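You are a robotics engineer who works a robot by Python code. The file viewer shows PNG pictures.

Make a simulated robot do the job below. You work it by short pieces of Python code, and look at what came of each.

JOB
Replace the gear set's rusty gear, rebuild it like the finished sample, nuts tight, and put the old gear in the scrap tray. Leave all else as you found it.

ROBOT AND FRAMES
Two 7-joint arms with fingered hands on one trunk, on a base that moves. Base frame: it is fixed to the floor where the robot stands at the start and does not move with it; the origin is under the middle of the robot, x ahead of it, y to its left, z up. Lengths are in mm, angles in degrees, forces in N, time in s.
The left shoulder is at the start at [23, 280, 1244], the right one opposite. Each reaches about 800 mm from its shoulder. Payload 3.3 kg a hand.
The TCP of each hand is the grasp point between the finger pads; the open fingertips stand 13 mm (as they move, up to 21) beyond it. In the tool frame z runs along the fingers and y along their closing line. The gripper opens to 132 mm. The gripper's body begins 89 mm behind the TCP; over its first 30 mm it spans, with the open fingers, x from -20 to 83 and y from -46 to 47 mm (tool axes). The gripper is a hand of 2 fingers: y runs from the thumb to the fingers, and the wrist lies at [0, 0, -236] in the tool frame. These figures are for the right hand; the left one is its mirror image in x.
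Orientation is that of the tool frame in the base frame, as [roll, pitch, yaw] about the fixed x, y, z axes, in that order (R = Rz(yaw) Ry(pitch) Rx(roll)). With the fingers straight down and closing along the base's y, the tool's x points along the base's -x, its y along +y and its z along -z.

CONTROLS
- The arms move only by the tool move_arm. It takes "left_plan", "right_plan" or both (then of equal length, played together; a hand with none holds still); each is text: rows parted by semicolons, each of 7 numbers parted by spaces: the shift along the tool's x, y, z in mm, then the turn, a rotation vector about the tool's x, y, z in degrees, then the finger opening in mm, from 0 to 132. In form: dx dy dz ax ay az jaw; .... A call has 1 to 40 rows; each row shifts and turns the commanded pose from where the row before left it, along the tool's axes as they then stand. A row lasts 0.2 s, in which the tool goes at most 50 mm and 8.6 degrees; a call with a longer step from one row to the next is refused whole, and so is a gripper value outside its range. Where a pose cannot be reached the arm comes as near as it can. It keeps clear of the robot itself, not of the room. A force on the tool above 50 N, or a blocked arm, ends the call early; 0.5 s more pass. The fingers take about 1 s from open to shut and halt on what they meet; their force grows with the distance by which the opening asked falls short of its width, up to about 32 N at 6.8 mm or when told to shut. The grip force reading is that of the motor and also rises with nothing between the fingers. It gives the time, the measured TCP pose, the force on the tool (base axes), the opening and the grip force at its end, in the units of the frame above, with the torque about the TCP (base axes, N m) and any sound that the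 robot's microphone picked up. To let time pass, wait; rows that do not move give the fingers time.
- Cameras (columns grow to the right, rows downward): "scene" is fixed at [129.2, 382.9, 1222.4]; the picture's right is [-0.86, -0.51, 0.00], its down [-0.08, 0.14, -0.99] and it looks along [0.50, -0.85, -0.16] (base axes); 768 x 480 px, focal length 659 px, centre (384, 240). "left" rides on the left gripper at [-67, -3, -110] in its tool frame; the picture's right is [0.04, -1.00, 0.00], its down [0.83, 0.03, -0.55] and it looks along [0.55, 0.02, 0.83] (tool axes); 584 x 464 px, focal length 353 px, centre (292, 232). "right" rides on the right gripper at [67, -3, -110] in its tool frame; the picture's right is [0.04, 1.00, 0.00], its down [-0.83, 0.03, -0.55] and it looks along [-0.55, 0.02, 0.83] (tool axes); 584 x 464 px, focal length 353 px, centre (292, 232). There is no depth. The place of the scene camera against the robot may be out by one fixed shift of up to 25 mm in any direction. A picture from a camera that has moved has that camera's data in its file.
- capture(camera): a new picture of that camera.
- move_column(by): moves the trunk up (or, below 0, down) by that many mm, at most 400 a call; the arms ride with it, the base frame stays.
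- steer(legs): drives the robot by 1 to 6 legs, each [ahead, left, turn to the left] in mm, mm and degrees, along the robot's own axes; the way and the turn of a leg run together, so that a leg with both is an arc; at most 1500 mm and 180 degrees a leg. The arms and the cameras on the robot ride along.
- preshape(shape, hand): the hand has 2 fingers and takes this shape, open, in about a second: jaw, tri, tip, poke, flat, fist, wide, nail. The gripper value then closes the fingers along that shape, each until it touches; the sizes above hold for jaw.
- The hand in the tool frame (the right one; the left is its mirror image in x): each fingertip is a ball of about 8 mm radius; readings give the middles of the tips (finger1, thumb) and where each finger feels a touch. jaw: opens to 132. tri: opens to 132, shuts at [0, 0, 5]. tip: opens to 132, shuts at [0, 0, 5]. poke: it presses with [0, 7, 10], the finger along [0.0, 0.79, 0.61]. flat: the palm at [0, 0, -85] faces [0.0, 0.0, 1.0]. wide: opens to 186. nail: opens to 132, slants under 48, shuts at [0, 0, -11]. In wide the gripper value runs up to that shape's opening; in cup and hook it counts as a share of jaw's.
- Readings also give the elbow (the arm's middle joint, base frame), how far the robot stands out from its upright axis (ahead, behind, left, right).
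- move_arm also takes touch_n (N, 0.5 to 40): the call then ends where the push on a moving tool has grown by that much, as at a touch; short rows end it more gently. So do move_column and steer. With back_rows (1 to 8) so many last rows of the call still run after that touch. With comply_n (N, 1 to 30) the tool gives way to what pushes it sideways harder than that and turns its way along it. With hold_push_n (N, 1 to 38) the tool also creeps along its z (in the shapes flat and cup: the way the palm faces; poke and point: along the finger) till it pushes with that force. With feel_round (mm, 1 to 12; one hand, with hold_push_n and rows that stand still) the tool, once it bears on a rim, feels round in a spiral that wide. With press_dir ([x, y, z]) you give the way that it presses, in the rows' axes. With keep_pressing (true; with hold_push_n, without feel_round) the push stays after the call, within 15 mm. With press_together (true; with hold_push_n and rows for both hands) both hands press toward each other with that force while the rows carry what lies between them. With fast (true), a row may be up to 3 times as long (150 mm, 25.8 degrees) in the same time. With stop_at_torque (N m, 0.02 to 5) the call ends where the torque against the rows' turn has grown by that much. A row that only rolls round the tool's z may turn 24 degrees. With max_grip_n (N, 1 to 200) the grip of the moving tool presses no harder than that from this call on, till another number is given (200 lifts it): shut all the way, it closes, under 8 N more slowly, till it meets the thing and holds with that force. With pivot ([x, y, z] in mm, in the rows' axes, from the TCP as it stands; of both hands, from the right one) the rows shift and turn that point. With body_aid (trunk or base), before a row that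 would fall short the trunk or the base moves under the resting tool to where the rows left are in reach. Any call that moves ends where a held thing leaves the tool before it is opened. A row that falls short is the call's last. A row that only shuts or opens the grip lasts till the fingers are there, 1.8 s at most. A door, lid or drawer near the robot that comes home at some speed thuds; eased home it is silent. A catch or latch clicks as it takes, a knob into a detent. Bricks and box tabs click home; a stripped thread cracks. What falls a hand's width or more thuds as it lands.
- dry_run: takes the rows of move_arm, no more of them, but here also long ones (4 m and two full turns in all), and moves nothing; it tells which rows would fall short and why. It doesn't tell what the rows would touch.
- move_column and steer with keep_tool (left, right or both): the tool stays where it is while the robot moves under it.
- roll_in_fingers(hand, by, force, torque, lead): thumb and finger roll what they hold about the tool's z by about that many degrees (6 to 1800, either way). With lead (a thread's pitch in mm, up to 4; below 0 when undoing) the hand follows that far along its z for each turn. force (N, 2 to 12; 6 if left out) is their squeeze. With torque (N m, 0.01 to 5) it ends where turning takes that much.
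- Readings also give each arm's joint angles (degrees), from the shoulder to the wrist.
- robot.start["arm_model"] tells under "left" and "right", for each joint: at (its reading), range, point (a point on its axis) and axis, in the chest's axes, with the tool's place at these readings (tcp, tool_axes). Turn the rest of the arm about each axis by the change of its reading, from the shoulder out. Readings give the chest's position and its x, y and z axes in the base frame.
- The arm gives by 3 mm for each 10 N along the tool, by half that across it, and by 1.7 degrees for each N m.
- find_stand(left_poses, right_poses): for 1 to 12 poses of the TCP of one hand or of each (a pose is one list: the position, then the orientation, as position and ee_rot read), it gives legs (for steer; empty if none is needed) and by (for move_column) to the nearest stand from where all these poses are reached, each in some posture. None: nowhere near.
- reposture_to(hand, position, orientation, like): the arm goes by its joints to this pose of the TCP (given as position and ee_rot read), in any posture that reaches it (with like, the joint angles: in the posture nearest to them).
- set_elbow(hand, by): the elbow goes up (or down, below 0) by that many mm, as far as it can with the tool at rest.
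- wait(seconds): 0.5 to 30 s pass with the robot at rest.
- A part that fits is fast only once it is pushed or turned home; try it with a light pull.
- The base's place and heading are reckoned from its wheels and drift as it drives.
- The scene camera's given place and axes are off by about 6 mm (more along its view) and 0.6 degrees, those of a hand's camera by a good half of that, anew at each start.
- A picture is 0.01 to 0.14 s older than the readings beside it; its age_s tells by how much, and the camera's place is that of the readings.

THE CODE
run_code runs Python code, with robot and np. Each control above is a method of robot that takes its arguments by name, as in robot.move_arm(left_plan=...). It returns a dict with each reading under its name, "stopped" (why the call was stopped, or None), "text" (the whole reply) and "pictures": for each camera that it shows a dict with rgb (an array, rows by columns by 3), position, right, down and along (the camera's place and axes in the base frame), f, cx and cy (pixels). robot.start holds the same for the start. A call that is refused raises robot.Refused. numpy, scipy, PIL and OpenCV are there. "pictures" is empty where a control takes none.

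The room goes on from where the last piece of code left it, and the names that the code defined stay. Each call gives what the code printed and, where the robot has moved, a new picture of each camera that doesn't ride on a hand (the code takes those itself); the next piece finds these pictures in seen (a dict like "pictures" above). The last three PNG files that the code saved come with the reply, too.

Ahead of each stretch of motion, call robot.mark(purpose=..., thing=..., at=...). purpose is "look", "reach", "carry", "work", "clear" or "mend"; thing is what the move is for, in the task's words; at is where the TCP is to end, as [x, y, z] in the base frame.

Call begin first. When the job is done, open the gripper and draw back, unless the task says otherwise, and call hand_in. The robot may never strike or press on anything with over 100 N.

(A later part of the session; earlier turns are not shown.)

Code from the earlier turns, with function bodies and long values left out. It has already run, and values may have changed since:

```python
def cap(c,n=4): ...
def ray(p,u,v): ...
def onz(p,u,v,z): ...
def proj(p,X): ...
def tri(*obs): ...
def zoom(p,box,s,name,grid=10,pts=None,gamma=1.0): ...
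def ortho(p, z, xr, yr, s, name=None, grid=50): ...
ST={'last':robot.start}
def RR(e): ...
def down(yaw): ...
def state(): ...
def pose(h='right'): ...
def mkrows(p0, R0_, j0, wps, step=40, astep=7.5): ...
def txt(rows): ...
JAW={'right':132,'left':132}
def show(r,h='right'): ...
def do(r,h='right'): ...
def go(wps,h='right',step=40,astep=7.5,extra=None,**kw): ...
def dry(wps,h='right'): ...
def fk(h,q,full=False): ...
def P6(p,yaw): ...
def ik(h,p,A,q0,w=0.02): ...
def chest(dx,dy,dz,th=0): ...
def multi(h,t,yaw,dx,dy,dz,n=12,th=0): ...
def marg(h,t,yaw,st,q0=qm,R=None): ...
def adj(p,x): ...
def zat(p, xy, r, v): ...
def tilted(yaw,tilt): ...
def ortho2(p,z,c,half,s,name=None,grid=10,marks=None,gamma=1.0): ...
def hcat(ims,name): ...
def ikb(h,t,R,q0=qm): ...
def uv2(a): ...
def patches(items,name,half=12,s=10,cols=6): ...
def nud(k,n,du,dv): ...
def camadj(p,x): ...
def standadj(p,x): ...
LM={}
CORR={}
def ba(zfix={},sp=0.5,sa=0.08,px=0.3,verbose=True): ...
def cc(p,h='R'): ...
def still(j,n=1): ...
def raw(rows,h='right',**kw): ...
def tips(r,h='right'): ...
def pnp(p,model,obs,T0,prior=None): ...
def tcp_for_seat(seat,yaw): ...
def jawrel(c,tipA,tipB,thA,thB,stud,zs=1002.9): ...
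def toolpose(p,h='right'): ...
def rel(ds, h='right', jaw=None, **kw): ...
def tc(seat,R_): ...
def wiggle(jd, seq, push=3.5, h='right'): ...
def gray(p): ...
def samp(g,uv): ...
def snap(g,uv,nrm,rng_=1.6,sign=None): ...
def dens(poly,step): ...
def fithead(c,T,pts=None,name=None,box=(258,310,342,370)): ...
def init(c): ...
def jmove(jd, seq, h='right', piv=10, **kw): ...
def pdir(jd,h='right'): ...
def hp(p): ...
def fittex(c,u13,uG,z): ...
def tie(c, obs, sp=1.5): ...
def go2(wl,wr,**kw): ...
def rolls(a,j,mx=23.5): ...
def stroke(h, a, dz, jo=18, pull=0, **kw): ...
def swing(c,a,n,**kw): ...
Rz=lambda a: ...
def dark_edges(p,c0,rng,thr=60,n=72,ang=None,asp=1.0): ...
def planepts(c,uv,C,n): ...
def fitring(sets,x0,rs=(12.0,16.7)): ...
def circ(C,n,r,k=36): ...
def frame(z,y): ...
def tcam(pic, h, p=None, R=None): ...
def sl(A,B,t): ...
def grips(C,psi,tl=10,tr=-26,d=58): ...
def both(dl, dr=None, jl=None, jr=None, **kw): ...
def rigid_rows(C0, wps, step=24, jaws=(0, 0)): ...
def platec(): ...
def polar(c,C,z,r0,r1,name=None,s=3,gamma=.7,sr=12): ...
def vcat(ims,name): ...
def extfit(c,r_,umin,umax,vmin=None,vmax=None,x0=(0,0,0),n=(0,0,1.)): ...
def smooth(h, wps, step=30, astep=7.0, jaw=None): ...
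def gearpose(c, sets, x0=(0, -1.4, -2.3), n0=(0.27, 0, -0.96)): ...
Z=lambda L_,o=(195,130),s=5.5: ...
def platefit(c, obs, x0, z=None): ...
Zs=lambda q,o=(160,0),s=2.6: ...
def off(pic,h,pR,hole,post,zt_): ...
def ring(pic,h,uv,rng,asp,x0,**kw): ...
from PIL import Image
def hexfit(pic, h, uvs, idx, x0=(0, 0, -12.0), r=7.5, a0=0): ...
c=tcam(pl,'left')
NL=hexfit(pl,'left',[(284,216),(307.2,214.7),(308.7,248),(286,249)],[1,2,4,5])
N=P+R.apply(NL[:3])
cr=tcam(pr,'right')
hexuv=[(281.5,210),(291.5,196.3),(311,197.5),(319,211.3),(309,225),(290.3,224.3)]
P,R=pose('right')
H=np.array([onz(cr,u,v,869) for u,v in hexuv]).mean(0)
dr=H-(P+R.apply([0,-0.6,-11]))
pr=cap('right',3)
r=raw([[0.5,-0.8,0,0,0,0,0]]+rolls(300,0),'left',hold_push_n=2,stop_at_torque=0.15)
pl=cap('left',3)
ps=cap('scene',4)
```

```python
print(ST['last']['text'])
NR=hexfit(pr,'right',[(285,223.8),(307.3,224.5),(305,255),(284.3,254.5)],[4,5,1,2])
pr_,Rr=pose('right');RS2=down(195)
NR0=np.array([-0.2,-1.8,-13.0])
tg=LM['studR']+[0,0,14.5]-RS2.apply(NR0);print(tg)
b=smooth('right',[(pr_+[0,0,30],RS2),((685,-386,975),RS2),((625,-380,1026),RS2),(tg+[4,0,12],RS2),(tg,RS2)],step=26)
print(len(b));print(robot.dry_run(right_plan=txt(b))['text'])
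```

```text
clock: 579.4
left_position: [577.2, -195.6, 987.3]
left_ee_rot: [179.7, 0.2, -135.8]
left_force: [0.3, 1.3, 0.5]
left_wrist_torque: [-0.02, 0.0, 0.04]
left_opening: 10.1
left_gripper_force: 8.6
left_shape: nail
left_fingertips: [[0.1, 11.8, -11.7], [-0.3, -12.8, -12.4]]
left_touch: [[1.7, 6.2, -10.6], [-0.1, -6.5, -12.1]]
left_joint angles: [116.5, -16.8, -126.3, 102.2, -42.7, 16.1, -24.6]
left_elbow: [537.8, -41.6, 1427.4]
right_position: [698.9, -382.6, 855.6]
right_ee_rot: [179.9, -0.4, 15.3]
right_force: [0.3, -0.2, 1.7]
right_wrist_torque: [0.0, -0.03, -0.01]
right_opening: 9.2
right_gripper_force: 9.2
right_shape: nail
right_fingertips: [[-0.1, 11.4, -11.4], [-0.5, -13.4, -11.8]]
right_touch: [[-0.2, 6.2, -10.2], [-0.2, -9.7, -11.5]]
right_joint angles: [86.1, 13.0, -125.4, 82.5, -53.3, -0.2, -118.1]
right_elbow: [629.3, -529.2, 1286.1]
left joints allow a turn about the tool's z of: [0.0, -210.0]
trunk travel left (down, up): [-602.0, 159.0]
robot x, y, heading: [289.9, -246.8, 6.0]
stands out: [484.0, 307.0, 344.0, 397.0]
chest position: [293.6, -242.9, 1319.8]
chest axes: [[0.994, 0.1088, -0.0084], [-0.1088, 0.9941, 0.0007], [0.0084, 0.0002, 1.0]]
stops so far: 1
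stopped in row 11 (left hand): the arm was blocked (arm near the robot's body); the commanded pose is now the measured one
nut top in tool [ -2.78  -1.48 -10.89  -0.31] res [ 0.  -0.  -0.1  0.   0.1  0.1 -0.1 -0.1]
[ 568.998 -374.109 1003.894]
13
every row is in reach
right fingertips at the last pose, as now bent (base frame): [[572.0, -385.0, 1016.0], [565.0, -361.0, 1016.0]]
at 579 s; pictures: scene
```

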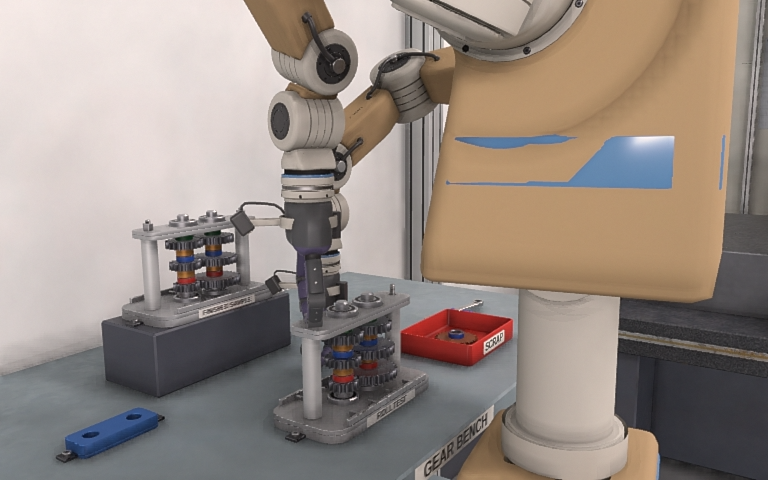

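```python
NR0=np.array([-0.9,-1.6,-13.3]);tg=LM['studR']+[0,0,14.5]-RS2.apply(NR0)
b=smooth('right',[(pr_+[0,0,30],RS2),((685,-386,975),RS2),((625,-380,1026),RS2),(tg+[4,0,12],RS2),(tg,RS2)],step=26)
robot.mark(purpose='carry',thing='right nut',at=list(tg.round(1)))
r=raw(b,'right');show(r,'left')
pr=cap('right',4); ps=cap('scene',4)
Image.fromarray(pr['rgb']).save('a.png')
zoom(ps,(355,250,435,310),11,'b.png')
c=tcam(pr,'right');zoom(pr,(235,165,365,275),8,'c.png',pts=[proj(c,LM['studR']),proj(c,LM['studR']+[0,0,-13.7])])
```

```text
t 582.6 stop: None | p [569.1, -373.2, 1004.2] rot [179.9, 0.0, 14.6] F [-0.4, -0.1, -0.2] T [0.0, 0.01, -0.02] open 8.5 grip 9.2 q [106.9, 17.3, -110.3, 131.3, -68.5, 2.1, -76.9]
    right joints allow a turn about the tool's z of: [250.0, -90.0] / stops so far: 1
t 582.6 stop: None | p [577.2, -195.6, 987.3] rot [179.8, 0.3, -135.9] F [-1.0, 1.4, 0.2] T [0.01, 0.03, -0.03] open 10.0 grip 8.3 q [117.6, -16.3, -125.5, 102.6, -43.0, 17.0, -24.5]
    right joints allow a turn about the tool's z of: [250.0, -90.0] / stops so far: 1
at 583 s; pictures: scene, a.png, b.png, c.png
```

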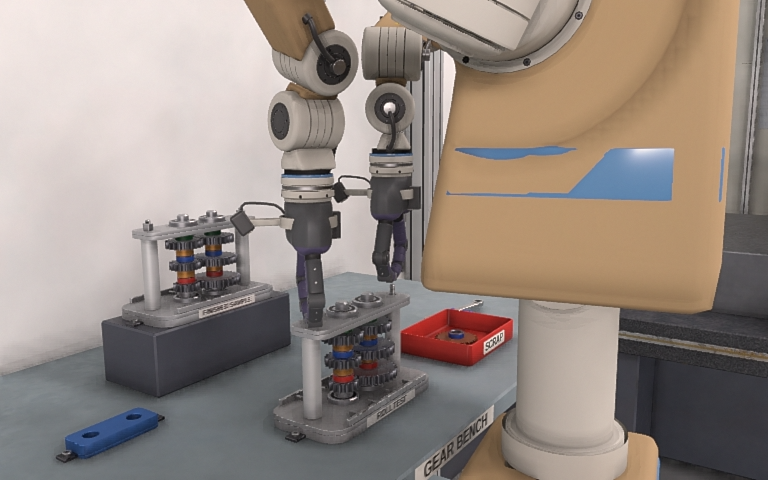

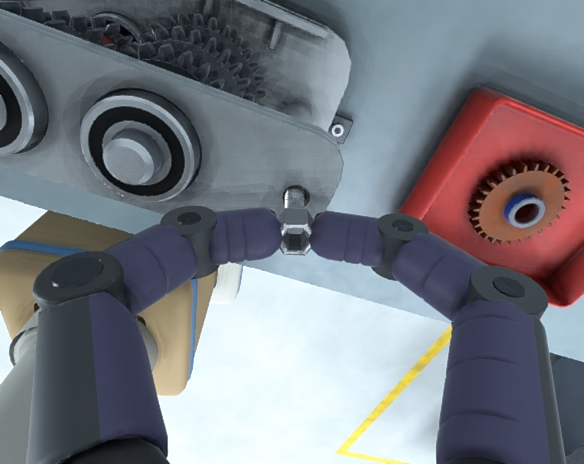

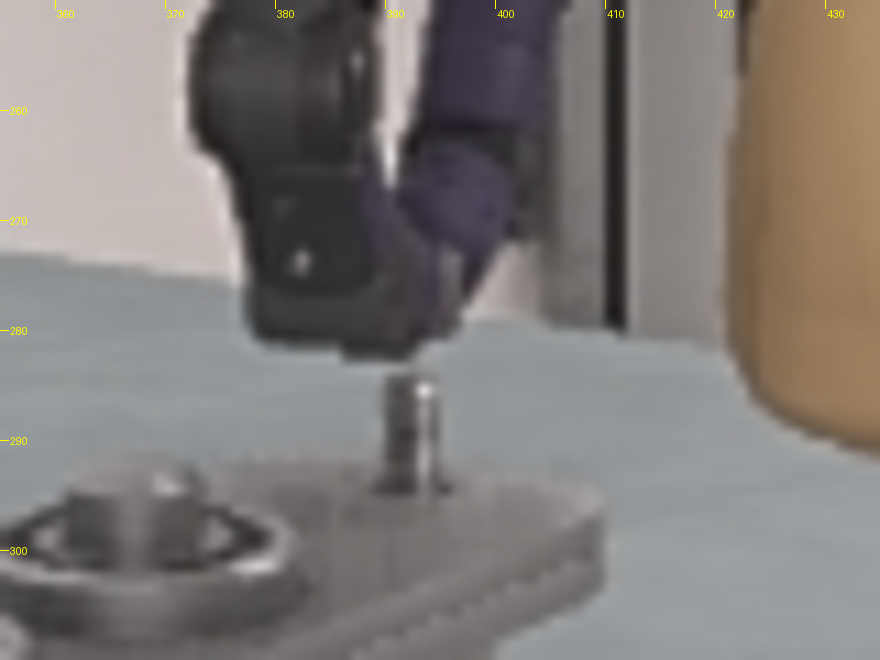

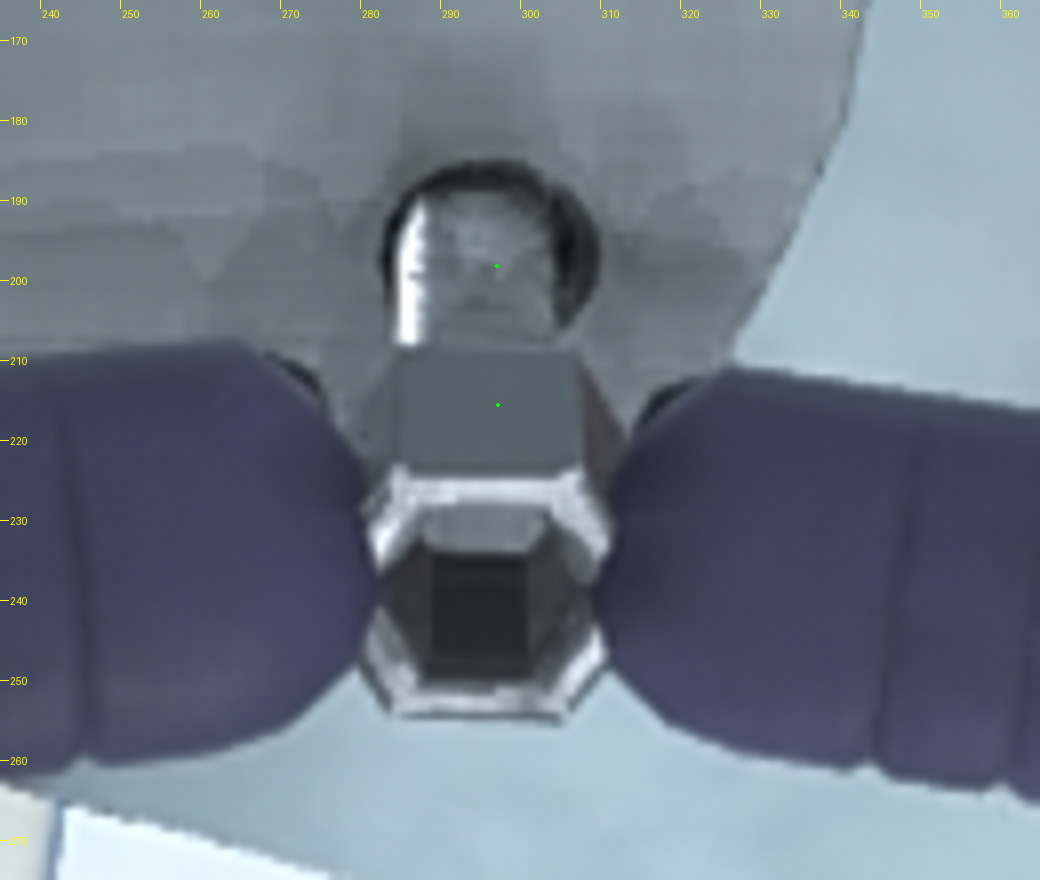

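```python
zoom(pr,(70,90,210,210),7,'a.png',pts=[proj(c,LM['shR'])]+list(proj(c,circ(LM['shR'],np.array([0,0,1.]),6.8))))
i_,o_=dark_edges(pr,(139,146),(25,60),70,asp=0.95)
Cb,n=fitring([(c,o_,16.7)],[572,-312,995.5,.01,.01])
S=dict(CORR['S0'],rgb=ps['rgb']);P,R=pose('right')
print(proj(S,LM['studR']),proj(S,LM['shR']),proj(S,P),proj(S,P+R.apply([-1.5,-1.6,-12.7])))
NR=hexfit(pr,'right',[(284.7,223.8),(307.3,224.5),(305.3,255.3),(284,254.5)],[4,5,1,2])
zoom(ps,(378,262,408,300),24,'b.png',gamma=0.6,grid=2)
```

```text
[ 572.1 -311.5  996.1] [0.005 0.003 1.   ] tilt 0.3 rms 0.055
[392.519 285.114] [367.322 293.132] [392.323 283.67 ] [393.093 275.066]
nut top in tool [ -2.11  -1.53 -11.91  -0.43] res [ 0.1 -0.1 -0.1 -0.  -0.1  0.   0.1  0.1]
at 583 s; pictures: a.png, b.png
```

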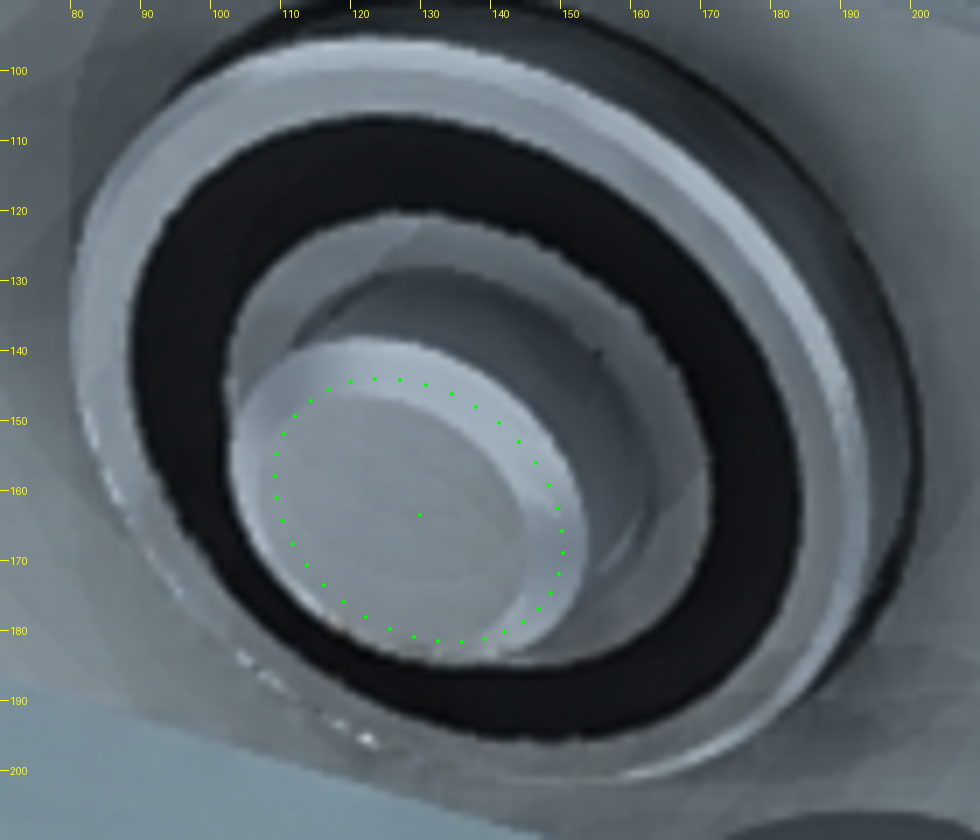

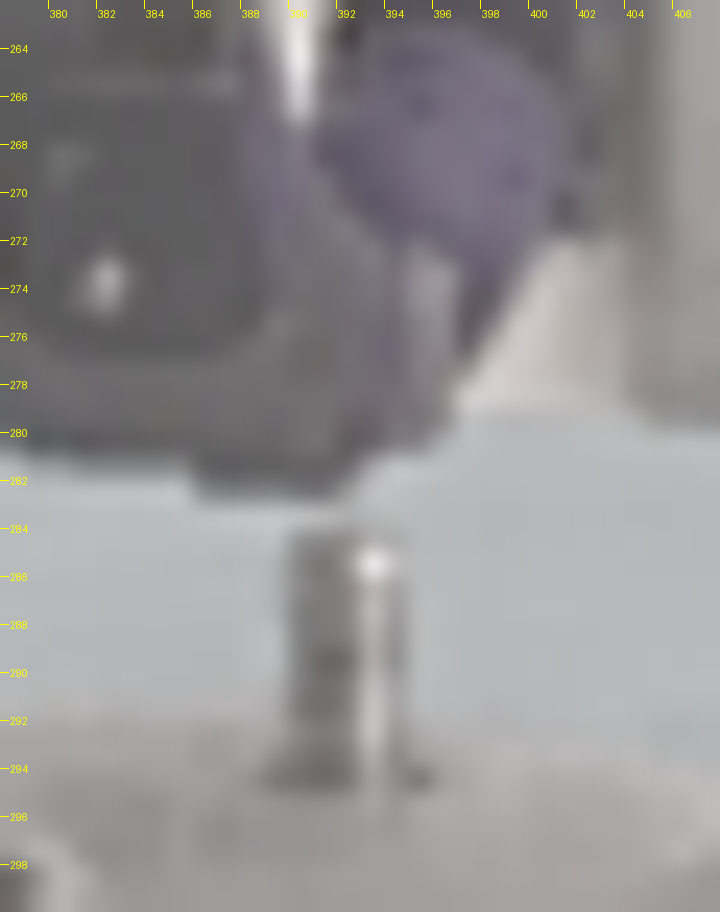

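```python
robot.mark(purpose='carry',thing='right nut',at=[568.9,-372.7,989.5])
r=rel([((-0.2,0.5,-2),1),((0,0,-6),3),((0,0,-8),5)],'right',touch_n=3);tips(r,'right')
pr=cap('right',4); ps=cap('scene',4)
zoom(pr,(235,165,365,275),7,'a.png');zoom(ps,(355,255,435,315),11,'b.png')
```

```text
t 584.7 stop: None | p [570.0, -373.2, 989.2] rot [179.9, 0.1, 14.6] F [-0.2, 1.1, 1.7] T [-0.01, 0.0, 0.02] open 8.9 grip 8.7 q [104.3, 16.8, -111.8, 130.2, -68.2, -0.9, -77.8]
    right joints allow a turn about the tool's z of: [250.0, -90.0] / stops so far: 1
{'right_fingertips': [[-0.1, 10.4, -10.5], [-0.5, -13.4, -11.8]], 'right_touch': [[-0.5, 5.1, -9.6], [-0.5, -7.8, -11.6]]}
at 585 s; pictures: scene, a.png, b.png
```

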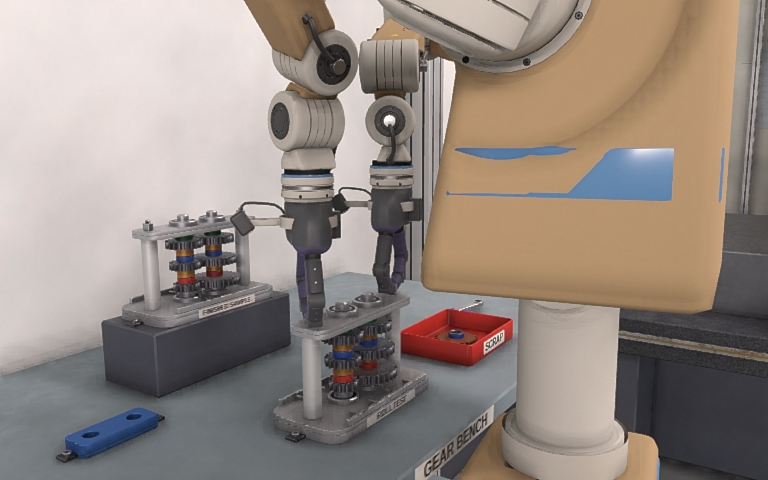

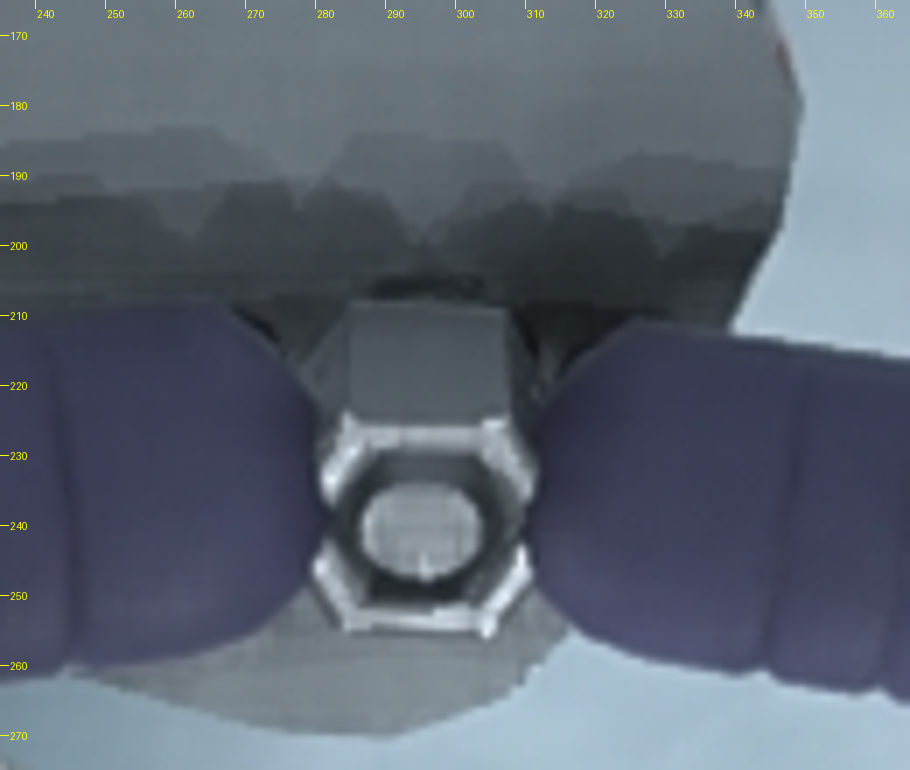

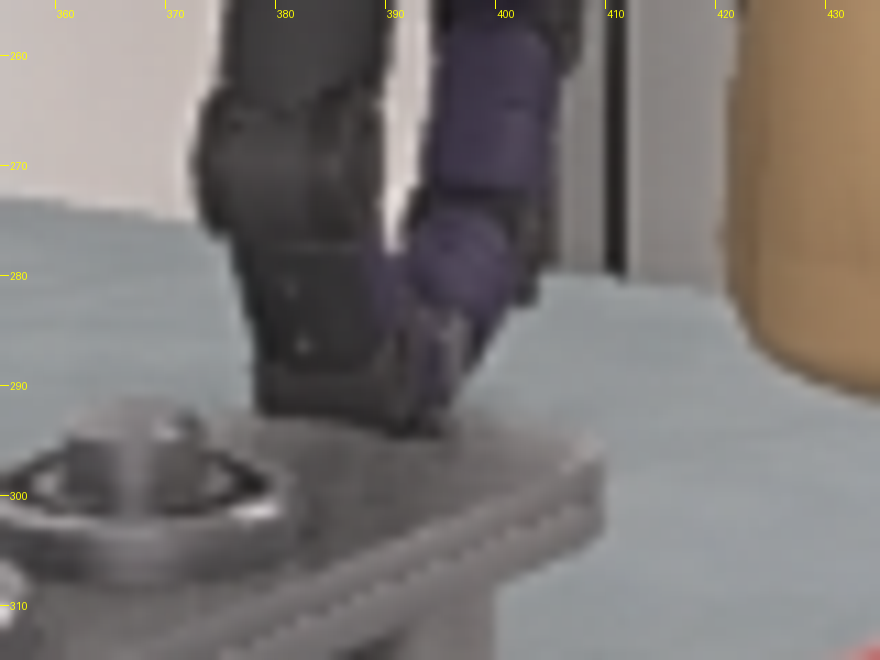

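```python
robot.mark(purpose='work',thing='right nut',at=[569,-372.8,988.3])
r=raw([[-0.5,-0.7,0,0,0,0,0]]+rolls(240,0),'right',hold_push_n=2,stop_at_torque=0.15);tips(r,'right')
pr=cap('right',4);zoom(pr,(235,165,365,275),7,'a.png')
def allow(r): return [(k,v) for k,v in r.items() if 'allow' in k]
print(allow(r), r['chest position'] if 'chest position' in r else '')
```

```text
t 587.6 stop: None | p [569.5, -371.2, 989.0] rot [179.8, 0.0, 134.9] F [-1.5, 2.1, 1.3] T [-0.04, -0.02, 0.02] open 9.0 grip 8.8 q [94.9, 19.1, -100.6, 129.8, -80.2, -2.8, 161.4]
    right joints allow a turn about the tool's z of: [10.0, -330.0] / stops so far: 1
{'right_fingertips': [[-0.1, 10.4, -10.5], [0.6, -12.9, -12.1]], 'right_touch': [[0.3, 6.6, -10.4], [0.0, -6.7, -12.7]]}
[("right joints allow a turn about the tool's z of", [10.0, -330.0])] [294.3, -243.2, 1313.8]
at 588 s; pictures: scene, a.png
```

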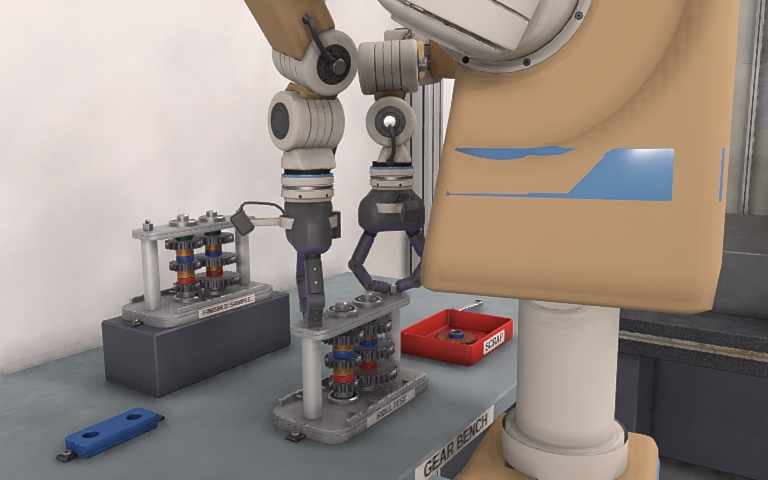

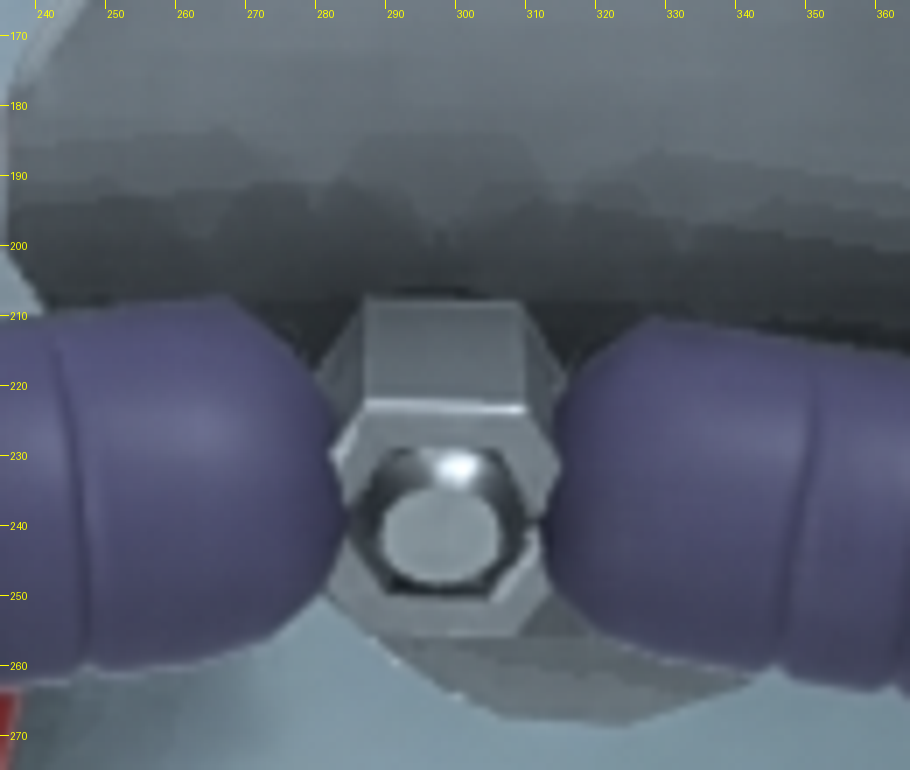

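```python
robot.mark(purpose='work',thing='both nuts',at=[577.5,-196,986.6])
def back2(al,ar,dl,dr,n=11,jo=18):
    a=still(jo,1)+[[0,0,0,0,0,-al/n,jo]]*n+[list(dl)+[0,0,0,jo]]
    b=still(jo,1)+[[0,0,0,0,0,-ar/n,jo]]*n+[list(dr)+[0,0,0,jo]]
    return a,b
def run2(a,b,**kw):
    r=robot.move_arm(left_plan=txt(a),right_plan=txt(b),**kw);JAW['left']=a[-1][6];JAW['right']=b[-1][6];do(r,'left');show(r,'right');tips(r,'left');tips(r,'right');return r
a,b=back2(180,240,(0,0,0.7),(0,0,1.6))
r=run2(a,b)
pl=cap('left',3);pr=cap('right',3)
def pair(pl,pr,name='a.png'):
    zoom(pl,(245,180,345,280),6,'t1.png');zoom(pr,(250,185,350,285),6,'t2.png');A=Image.open('t1.png');B=Image.open('t2.png');im=Image.new('RGB',(1200,600));im.paste(A,(0,0));im.paste(B,(600,0))
    import os;os.remove('t1.png');os.remove('t2.png');im.save(name)
pair(pl,pr);print(r['left_elbow'])
```

```text
t 591.3 stop: None | p [578.4, -195.7, 986.9] rot [-179.6, -0.1, 44.0] F [-0.1, -0.1, -0.4] T [-0.01, -0.01, 0.04] open 18.1 grip 0.0 q [99.5, -8.9, -105.6, 97.9, -72.2, 6.8, 144.4]
    left joints allow a turn about the tool's z of: [170.0, -30.0] / right joints allow a turn about the tool's z of: [250.0, -90.0] / stops so far: 1
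t 591.3 stop: None | p [569.4, -372.1, 985.5] rot [179.8, -0.1, 14.9] F [0.3, -0.3, 0.1] T [-0.03, -0.01, -0.03] open 17.1 grip 0.1 q [107.8, 14.4, -117.6, 130.3, -61.9, -1.5, -77.3]
    left joints allow a turn about the tool's z of: [170.0, -30.0] / right joints allow a turn about the tool's z of: [250.0, -90.0] / stops so far: 1
{'left_fingertips': [[0.3, 16.7, -11.1], [0.1, -18.0, -11.0]]}
{'right_fingertips': [[-0.1, 16.4, -11.3], [0.9, -16.3, -11.9]]}
[565.6, -4.5, 1354.5]
at 591 s; pictures: scene, a.png
```

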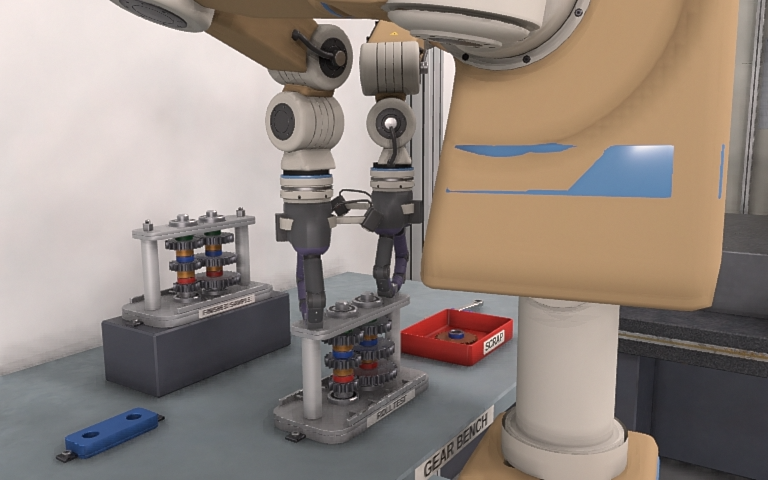

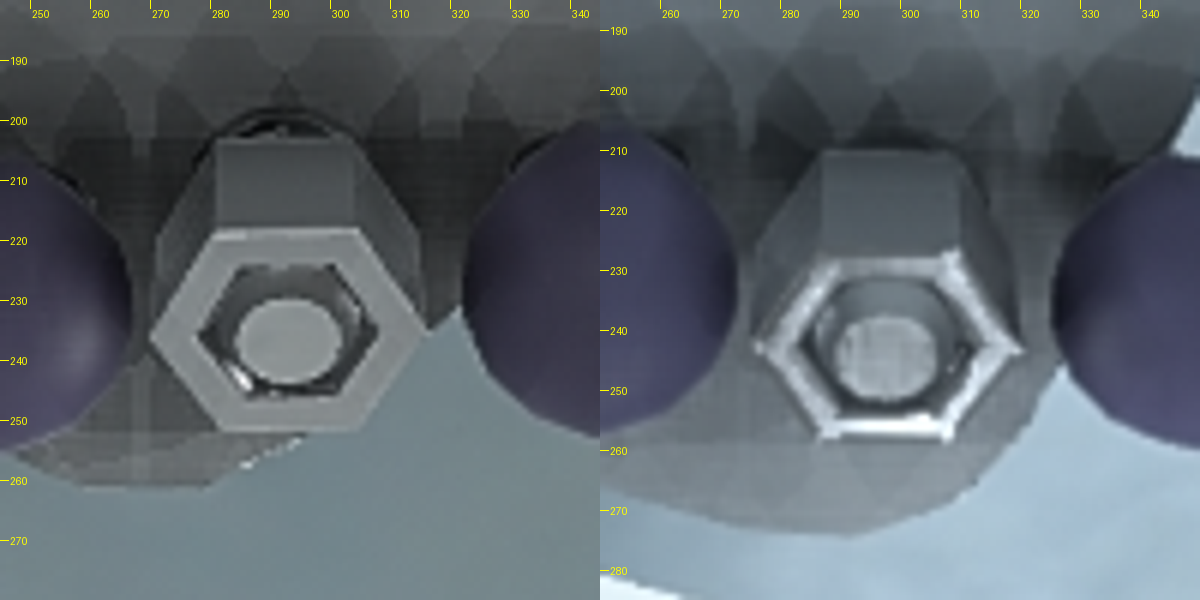

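```python
def turn2(al,ar,n=11):
    return still(0,1)+[[0,0,0,0,0,al/n,0]]*n, still(0,1)+[[0,0,0,0,0,ar/n,0]]*n
a,b=turn2(164,240);a2,b2=back2(180,240,(0,0,0.3),(0,0,0))
r=run2(a+a2,b+b2)
if r['stopped'] is None:
    pl=cap('left',3);pr=cap('right',3);pair(pl,pr,'a.png')
    a,b=turn2(180,240);a2,b2=back2(180,240,(0,0,0.2),(0,0,0))
    r=run2(a+a2,b+b2)
pl=cap('left',3);pr=cap('right',3);pair(pl,pr,'b.png')
```

```text
t 597.7 stop: None | p [577.5, -195.5, 987.3] rot [-179.7, -0.1, 60.0] F [-0.3, 0.4, 0.8] T [0.04, -0.01, 0.0] open 17.7 grip 0.1 q [99.0, -9.0, -105.0, 97.7, -72.9, 6.4, 160.2]
    left joints allow a turn about the tool's z of: [170.0, -10.0] / right joints allow a turn about the tool's z of: [250.0, -90.0] / stops so far: 1
t 597.7 stop: None | p [567.6, -372.3, 984.3] rot [-179.8, -0.2, 15.1] F [-0.1, 1.4, 1.0] T [-0.04, 0.01, 0.01] open 16.6 grip 0.0 q [107.3, 14.8, -117.4, 130.3, -62.1, -1.9, -77.7]
    left joints allow a turn about the tool's z of: [170.0, -10.0] / right joints allow a turn about the tool's z of: [250.0, -90.0] / stops so far: 1
{'left_fingertips': [[0.0, 17.9, -9.6], [0.1, -18.0, -11.0]]}
{'right_fingertips': [[-0.5, 16.0, -11.8], [-0.8, -16.2, -12.0]], 'right_touch': [[0.3, 15.0, -3.4], None]}
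t 604.2 stop: None | p [578.0, -194.6, 985.8] rot [-179.9, -0.4, 60.1] F [-0.4, 0.3, 0.1] T [-0.01, 0.0, -0.06] open 17.2 grip 0.1 q [99.8, -9.2, -105.8, 98.2, -72.0, 6.7, 161.0]
    left joints allow a turn about the tool's z of: [170.0, -10.0] / right joints allow a turn about the tool's z of: [250.0, -90.0] / stops so far: 1
t 604.2 stop: None | p [567.7, -372.8, 985.5] rot [-179.9, -0.1, 15.4] F [0.2, 0.1, -0.8] T [0.01, -0.02, 0.02] open 17.6 grip 0.2 q [107.8, 14.9, -117.3, 130.4, -62.0, -1.2, -77.9]
    left joints allow a turn about the tool's z of: [170.0, -10.0] / right joints allow a turn about the tool's z of: [250.0, -90.0] / stops so far: 1
{'left_fingertips': [[0.0, 17.9, -9.6], [0.1, -18.0, -11.0]]}
{'right_fingertips': [[-0.2, 16.4, -11.1], [0.5, -18.0, -11.3]]}
at 604 s; pictures: scene, a.png, b.png
```

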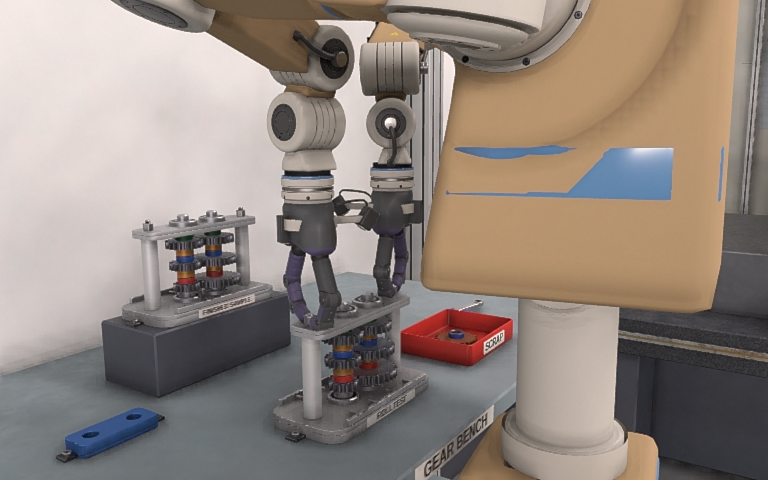

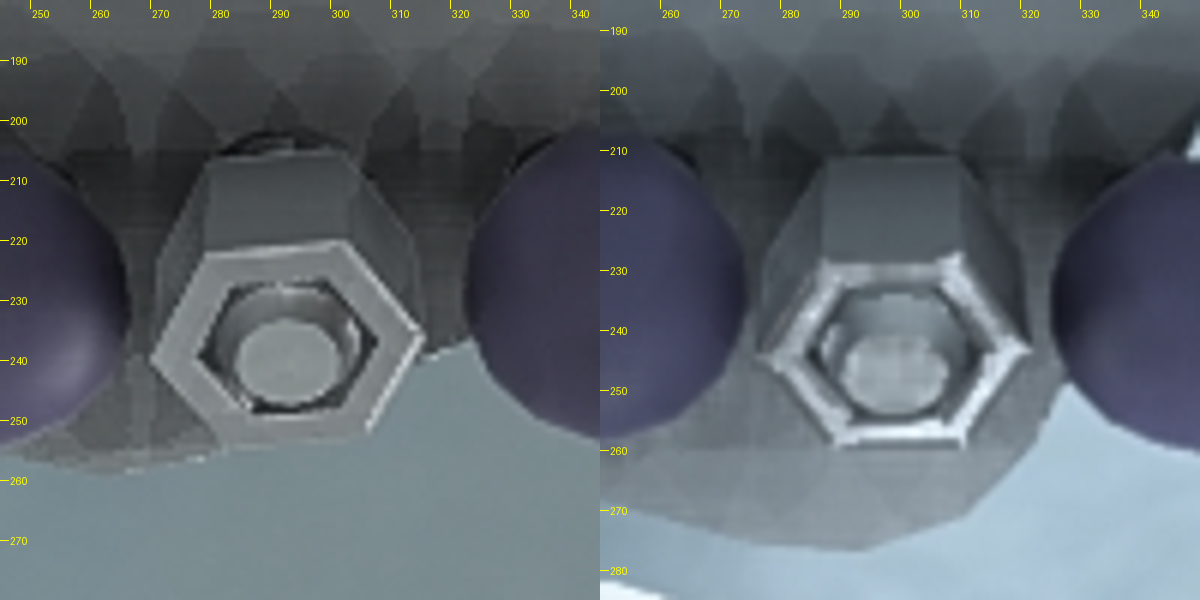

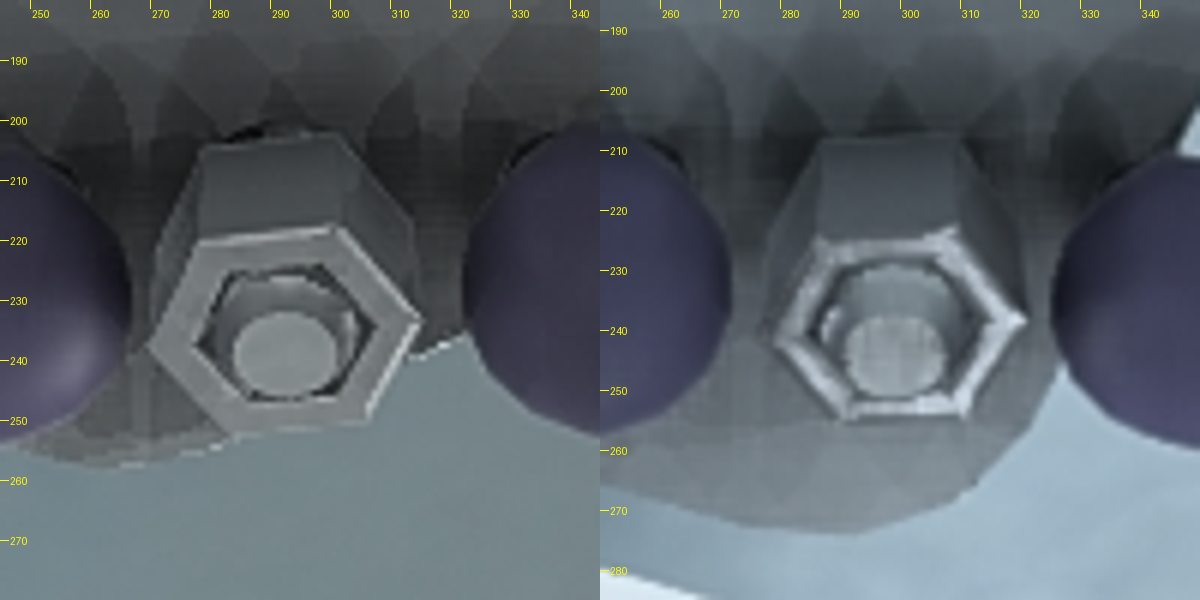

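```python
a,b=turn2(180,240);a2,b2=back2(180,240,(0,0,0.2),(0,0,0))
r=run2(a+a2,b+b2)
pl=cap('left',3);pr=cap('right',3);pair(pl,pr,'a.png')
if r['stopped'] is None:
    a,b=turn2(180,240)
    r=run2(a,b,stop_at_torque=0.12)
pl=cap('left',3);pr=cap('right',3);pair(pl,pr,'b.png')
```

```text
t 610.7 stop: None | p [577.6, -196.2, 986.5] rot [179.9, 0.1, 60.4] F [-0.4, 0.3, -0.1] T [-0.03, 0.01, 0.01] open 17.5 grip 0.0 q [100.2, -8.9, -106.3, 98.6, -70.8, 6.9, 161.4]
    left joints allow a turn about the tool's z of: [160.0, -10.0] / right joints allow a turn about the tool's z of: [250.0, -90.0] / stops so far: 1
t 610.7 stop: None | p [567.8, -372.9, 986.1] rot [-179.8, -0.3, 15.0] F [-0.5, -0.9, 0.9] T [-0.01, -0.04, -0.01] open 18.3 grip 0.1 q [107.3, 14.9, -117.1, 130.3, -62.3, -1.7, -77.8]
    left joints allow a turn about the tool's z of: [160.0, -10.0] / right joints allow a turn about the tool's z of: [250.0, -90.0] / stops so far: 1
{'left_fingertips': [[0.0, 16.9, -11.7], [0.7, -17.8, -12.1]]}
{'right_fingertips': [[-0.2, 16.4, -11.1], [-0.3, -18.4, -12.3]], 'right_touch': [None, [-0.3, -18.2, -2.7]]}
t 613.9 stop: None | p [578.1, -195.5, 985.5] rot [179.9, 0.2, -120.2] F [-0.3, 0.4, -0.4] T [-0.04, 0.05, -0.01] open 7.7 grip 8.8 q [112.3, -13.6, -120.0, 101.5, -51.9, 14.3, -12.2]
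    left joints allow a turn about the tool's z of: [40.0, -190.0] / right joints allow a turn about the tool's z of: [10.0, -330.0] / stops so far: 1
t 613.9 stop: None | p [567.8, -373.0, 986.3] rot [180.0, -0.1, 134.8] F [-1.3, 0.3, -0.1] T [-0.05, -0.02, 0.04] open 8.5 grip 9.0 q [101.4, 17.3, -109.5, 129.8, -70.9, -2.0, 161.8]
    left joints allow a turn about the tool's z of: [40.0, -190.0] / right joints allow a turn about the tool's z of: [10.0, -330.0] / stops so far: 1
{'left_fingertips': [[0.2, 11.9, -10.7], [-0.8, -12.9, -11.1]], 'left_touch': [[0.0, 5.8, -11.1], [0.9, -7.1, -11.0]]}
{'right_fingertips': [[0.0, 12.2, -10.2], [-0.4, -12.4, -11.9]], 'right_touch': [[0.1, 7.1, -9.2], [0.9, -6.8, -13.1]]}
at 614 s; pictures: scene, a.png, b.png
```

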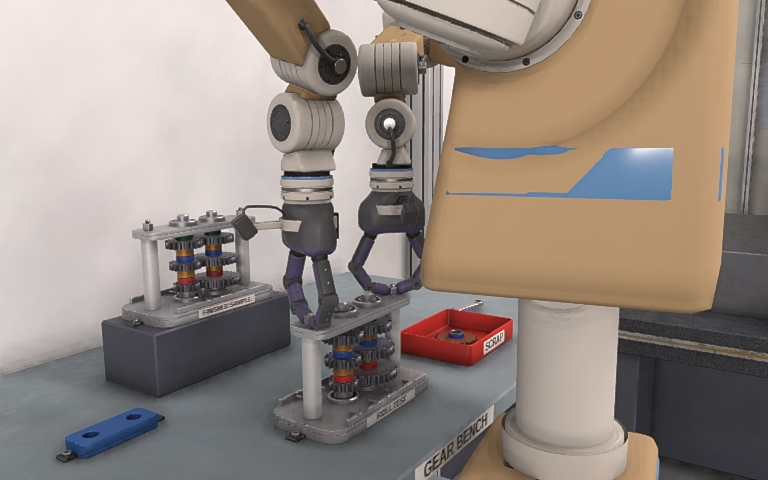

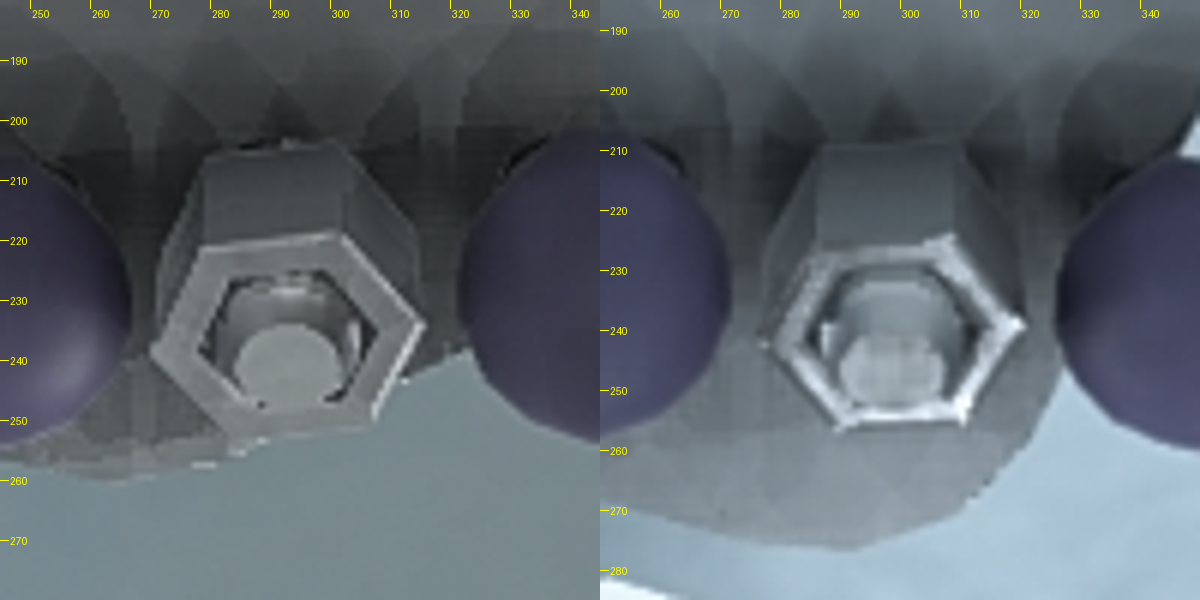

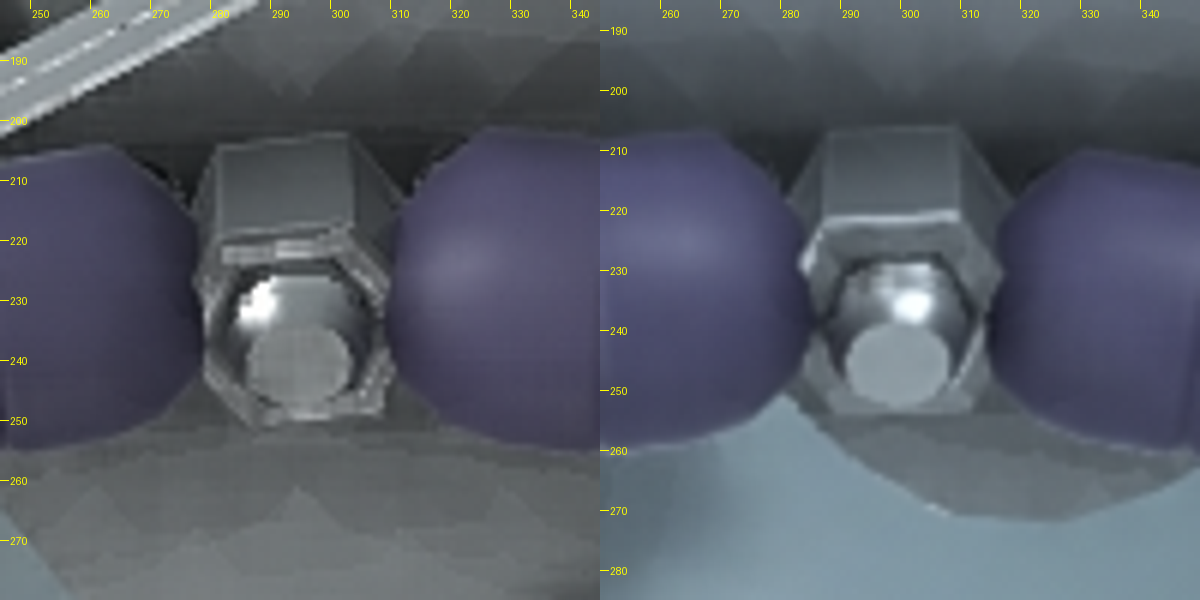

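```python
a2,b2=back2(180,240,(0,0,0),(0,0,0))
r=run2(a2,b2)
if r['stopped'] is None:
    a,b=turn2(180,240,12)
    r=run2(a,b,stop_at_torque=0.09)
pl=cap('left',3);pr=cap('right',3);pair(pl,pr,'b.png')
```

```text
t 617.4 stop: None | p [577.5, -196.6, 984.7] rot [-179.7, -0.1, 60.2] F [0.9, 0.2, 0.2] T [0.0, 0.03, -0.02] open 17.4 grip 0.1 q [99.0, -9.0, -104.9, 97.6, -73.0, 6.5, 160.5]
    left joints allow a turn about the tool's z of: [170.0, -10.0] / right joints allow a turn about the tool's z of: [250.0, -90.0] / stops so far: 1
t 617.4 stop: None | p [569.5, -373.0, 984.5] rot [179.9, -0.1, 15.0] F [0.4, 0.7, 0.2] T [-0.01, 0.04, 0.0] open 17.5 grip 0.1 q [107.5, 14.8, -116.9, 130.1, -62.7, -1.1, -77.6]
    left joints allow a turn about the tool's z of: [170.0, -10.0] / right joints allow a turn about the tool's z of: [250.0, -90.0] / stops so far: 1
{'left_fingertips': [[-0.4, 17.4, -10.6], [0.4, -17.8, -11.0]]}
{'right_fingertips': [[0.7, 17.0, -10.5], [-0.4, -17.3, -10.8]]}
t 621.7 stop: None | p [577.8, -195.9, 987.0] rot [179.9, 0.2, -119.8] F [-0.2, 0.8, 0.8] T [0.0, -0.03, -0.01] open 7.6 grip 8.7 q [113.0, -13.9, -120.6, 101.7, -50.9, 14.6, -11.4]
    left joints allow a turn about the tool's z of: [30.0, -190.0] / right joints allow a turn about the tool's z of: [10.0, -330.0] / stops so far: 1
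t 621.7 stop: None | p [568.1, -371.8, 985.0] rot [179.8, -0.2, 134.7] F [1.7, 2.2, 0.9] T [0.01, 0.0, 0.02] open 8.5 grip 9.2 q [101.5, 17.4, -109.5, 130.2, -70.8, -2.4, 162.1]
    left joints allow a turn about the tool's z of: [30.0, -190.0] / right joints allow a turn about the tool's z of: [10.0, -330.0] / stops so far: 1
{'left_fingertips': [[0.4, 12.8, -10.7], [-0.7, -12.7, -11.3]], 'left_touch': [[-1.0, 5.7, -10.2], [0.8, -7.4, -11.8]]}
{'right_fingertips': [[0.3, 11.7, -10.0], [-0.1, -13.4, -12.5]], 'right_touch': [[0.1, 7.3, -8.1], [1.1, -7.5, -10.2]]}
at 622 s; pictures: scene, b.png
```

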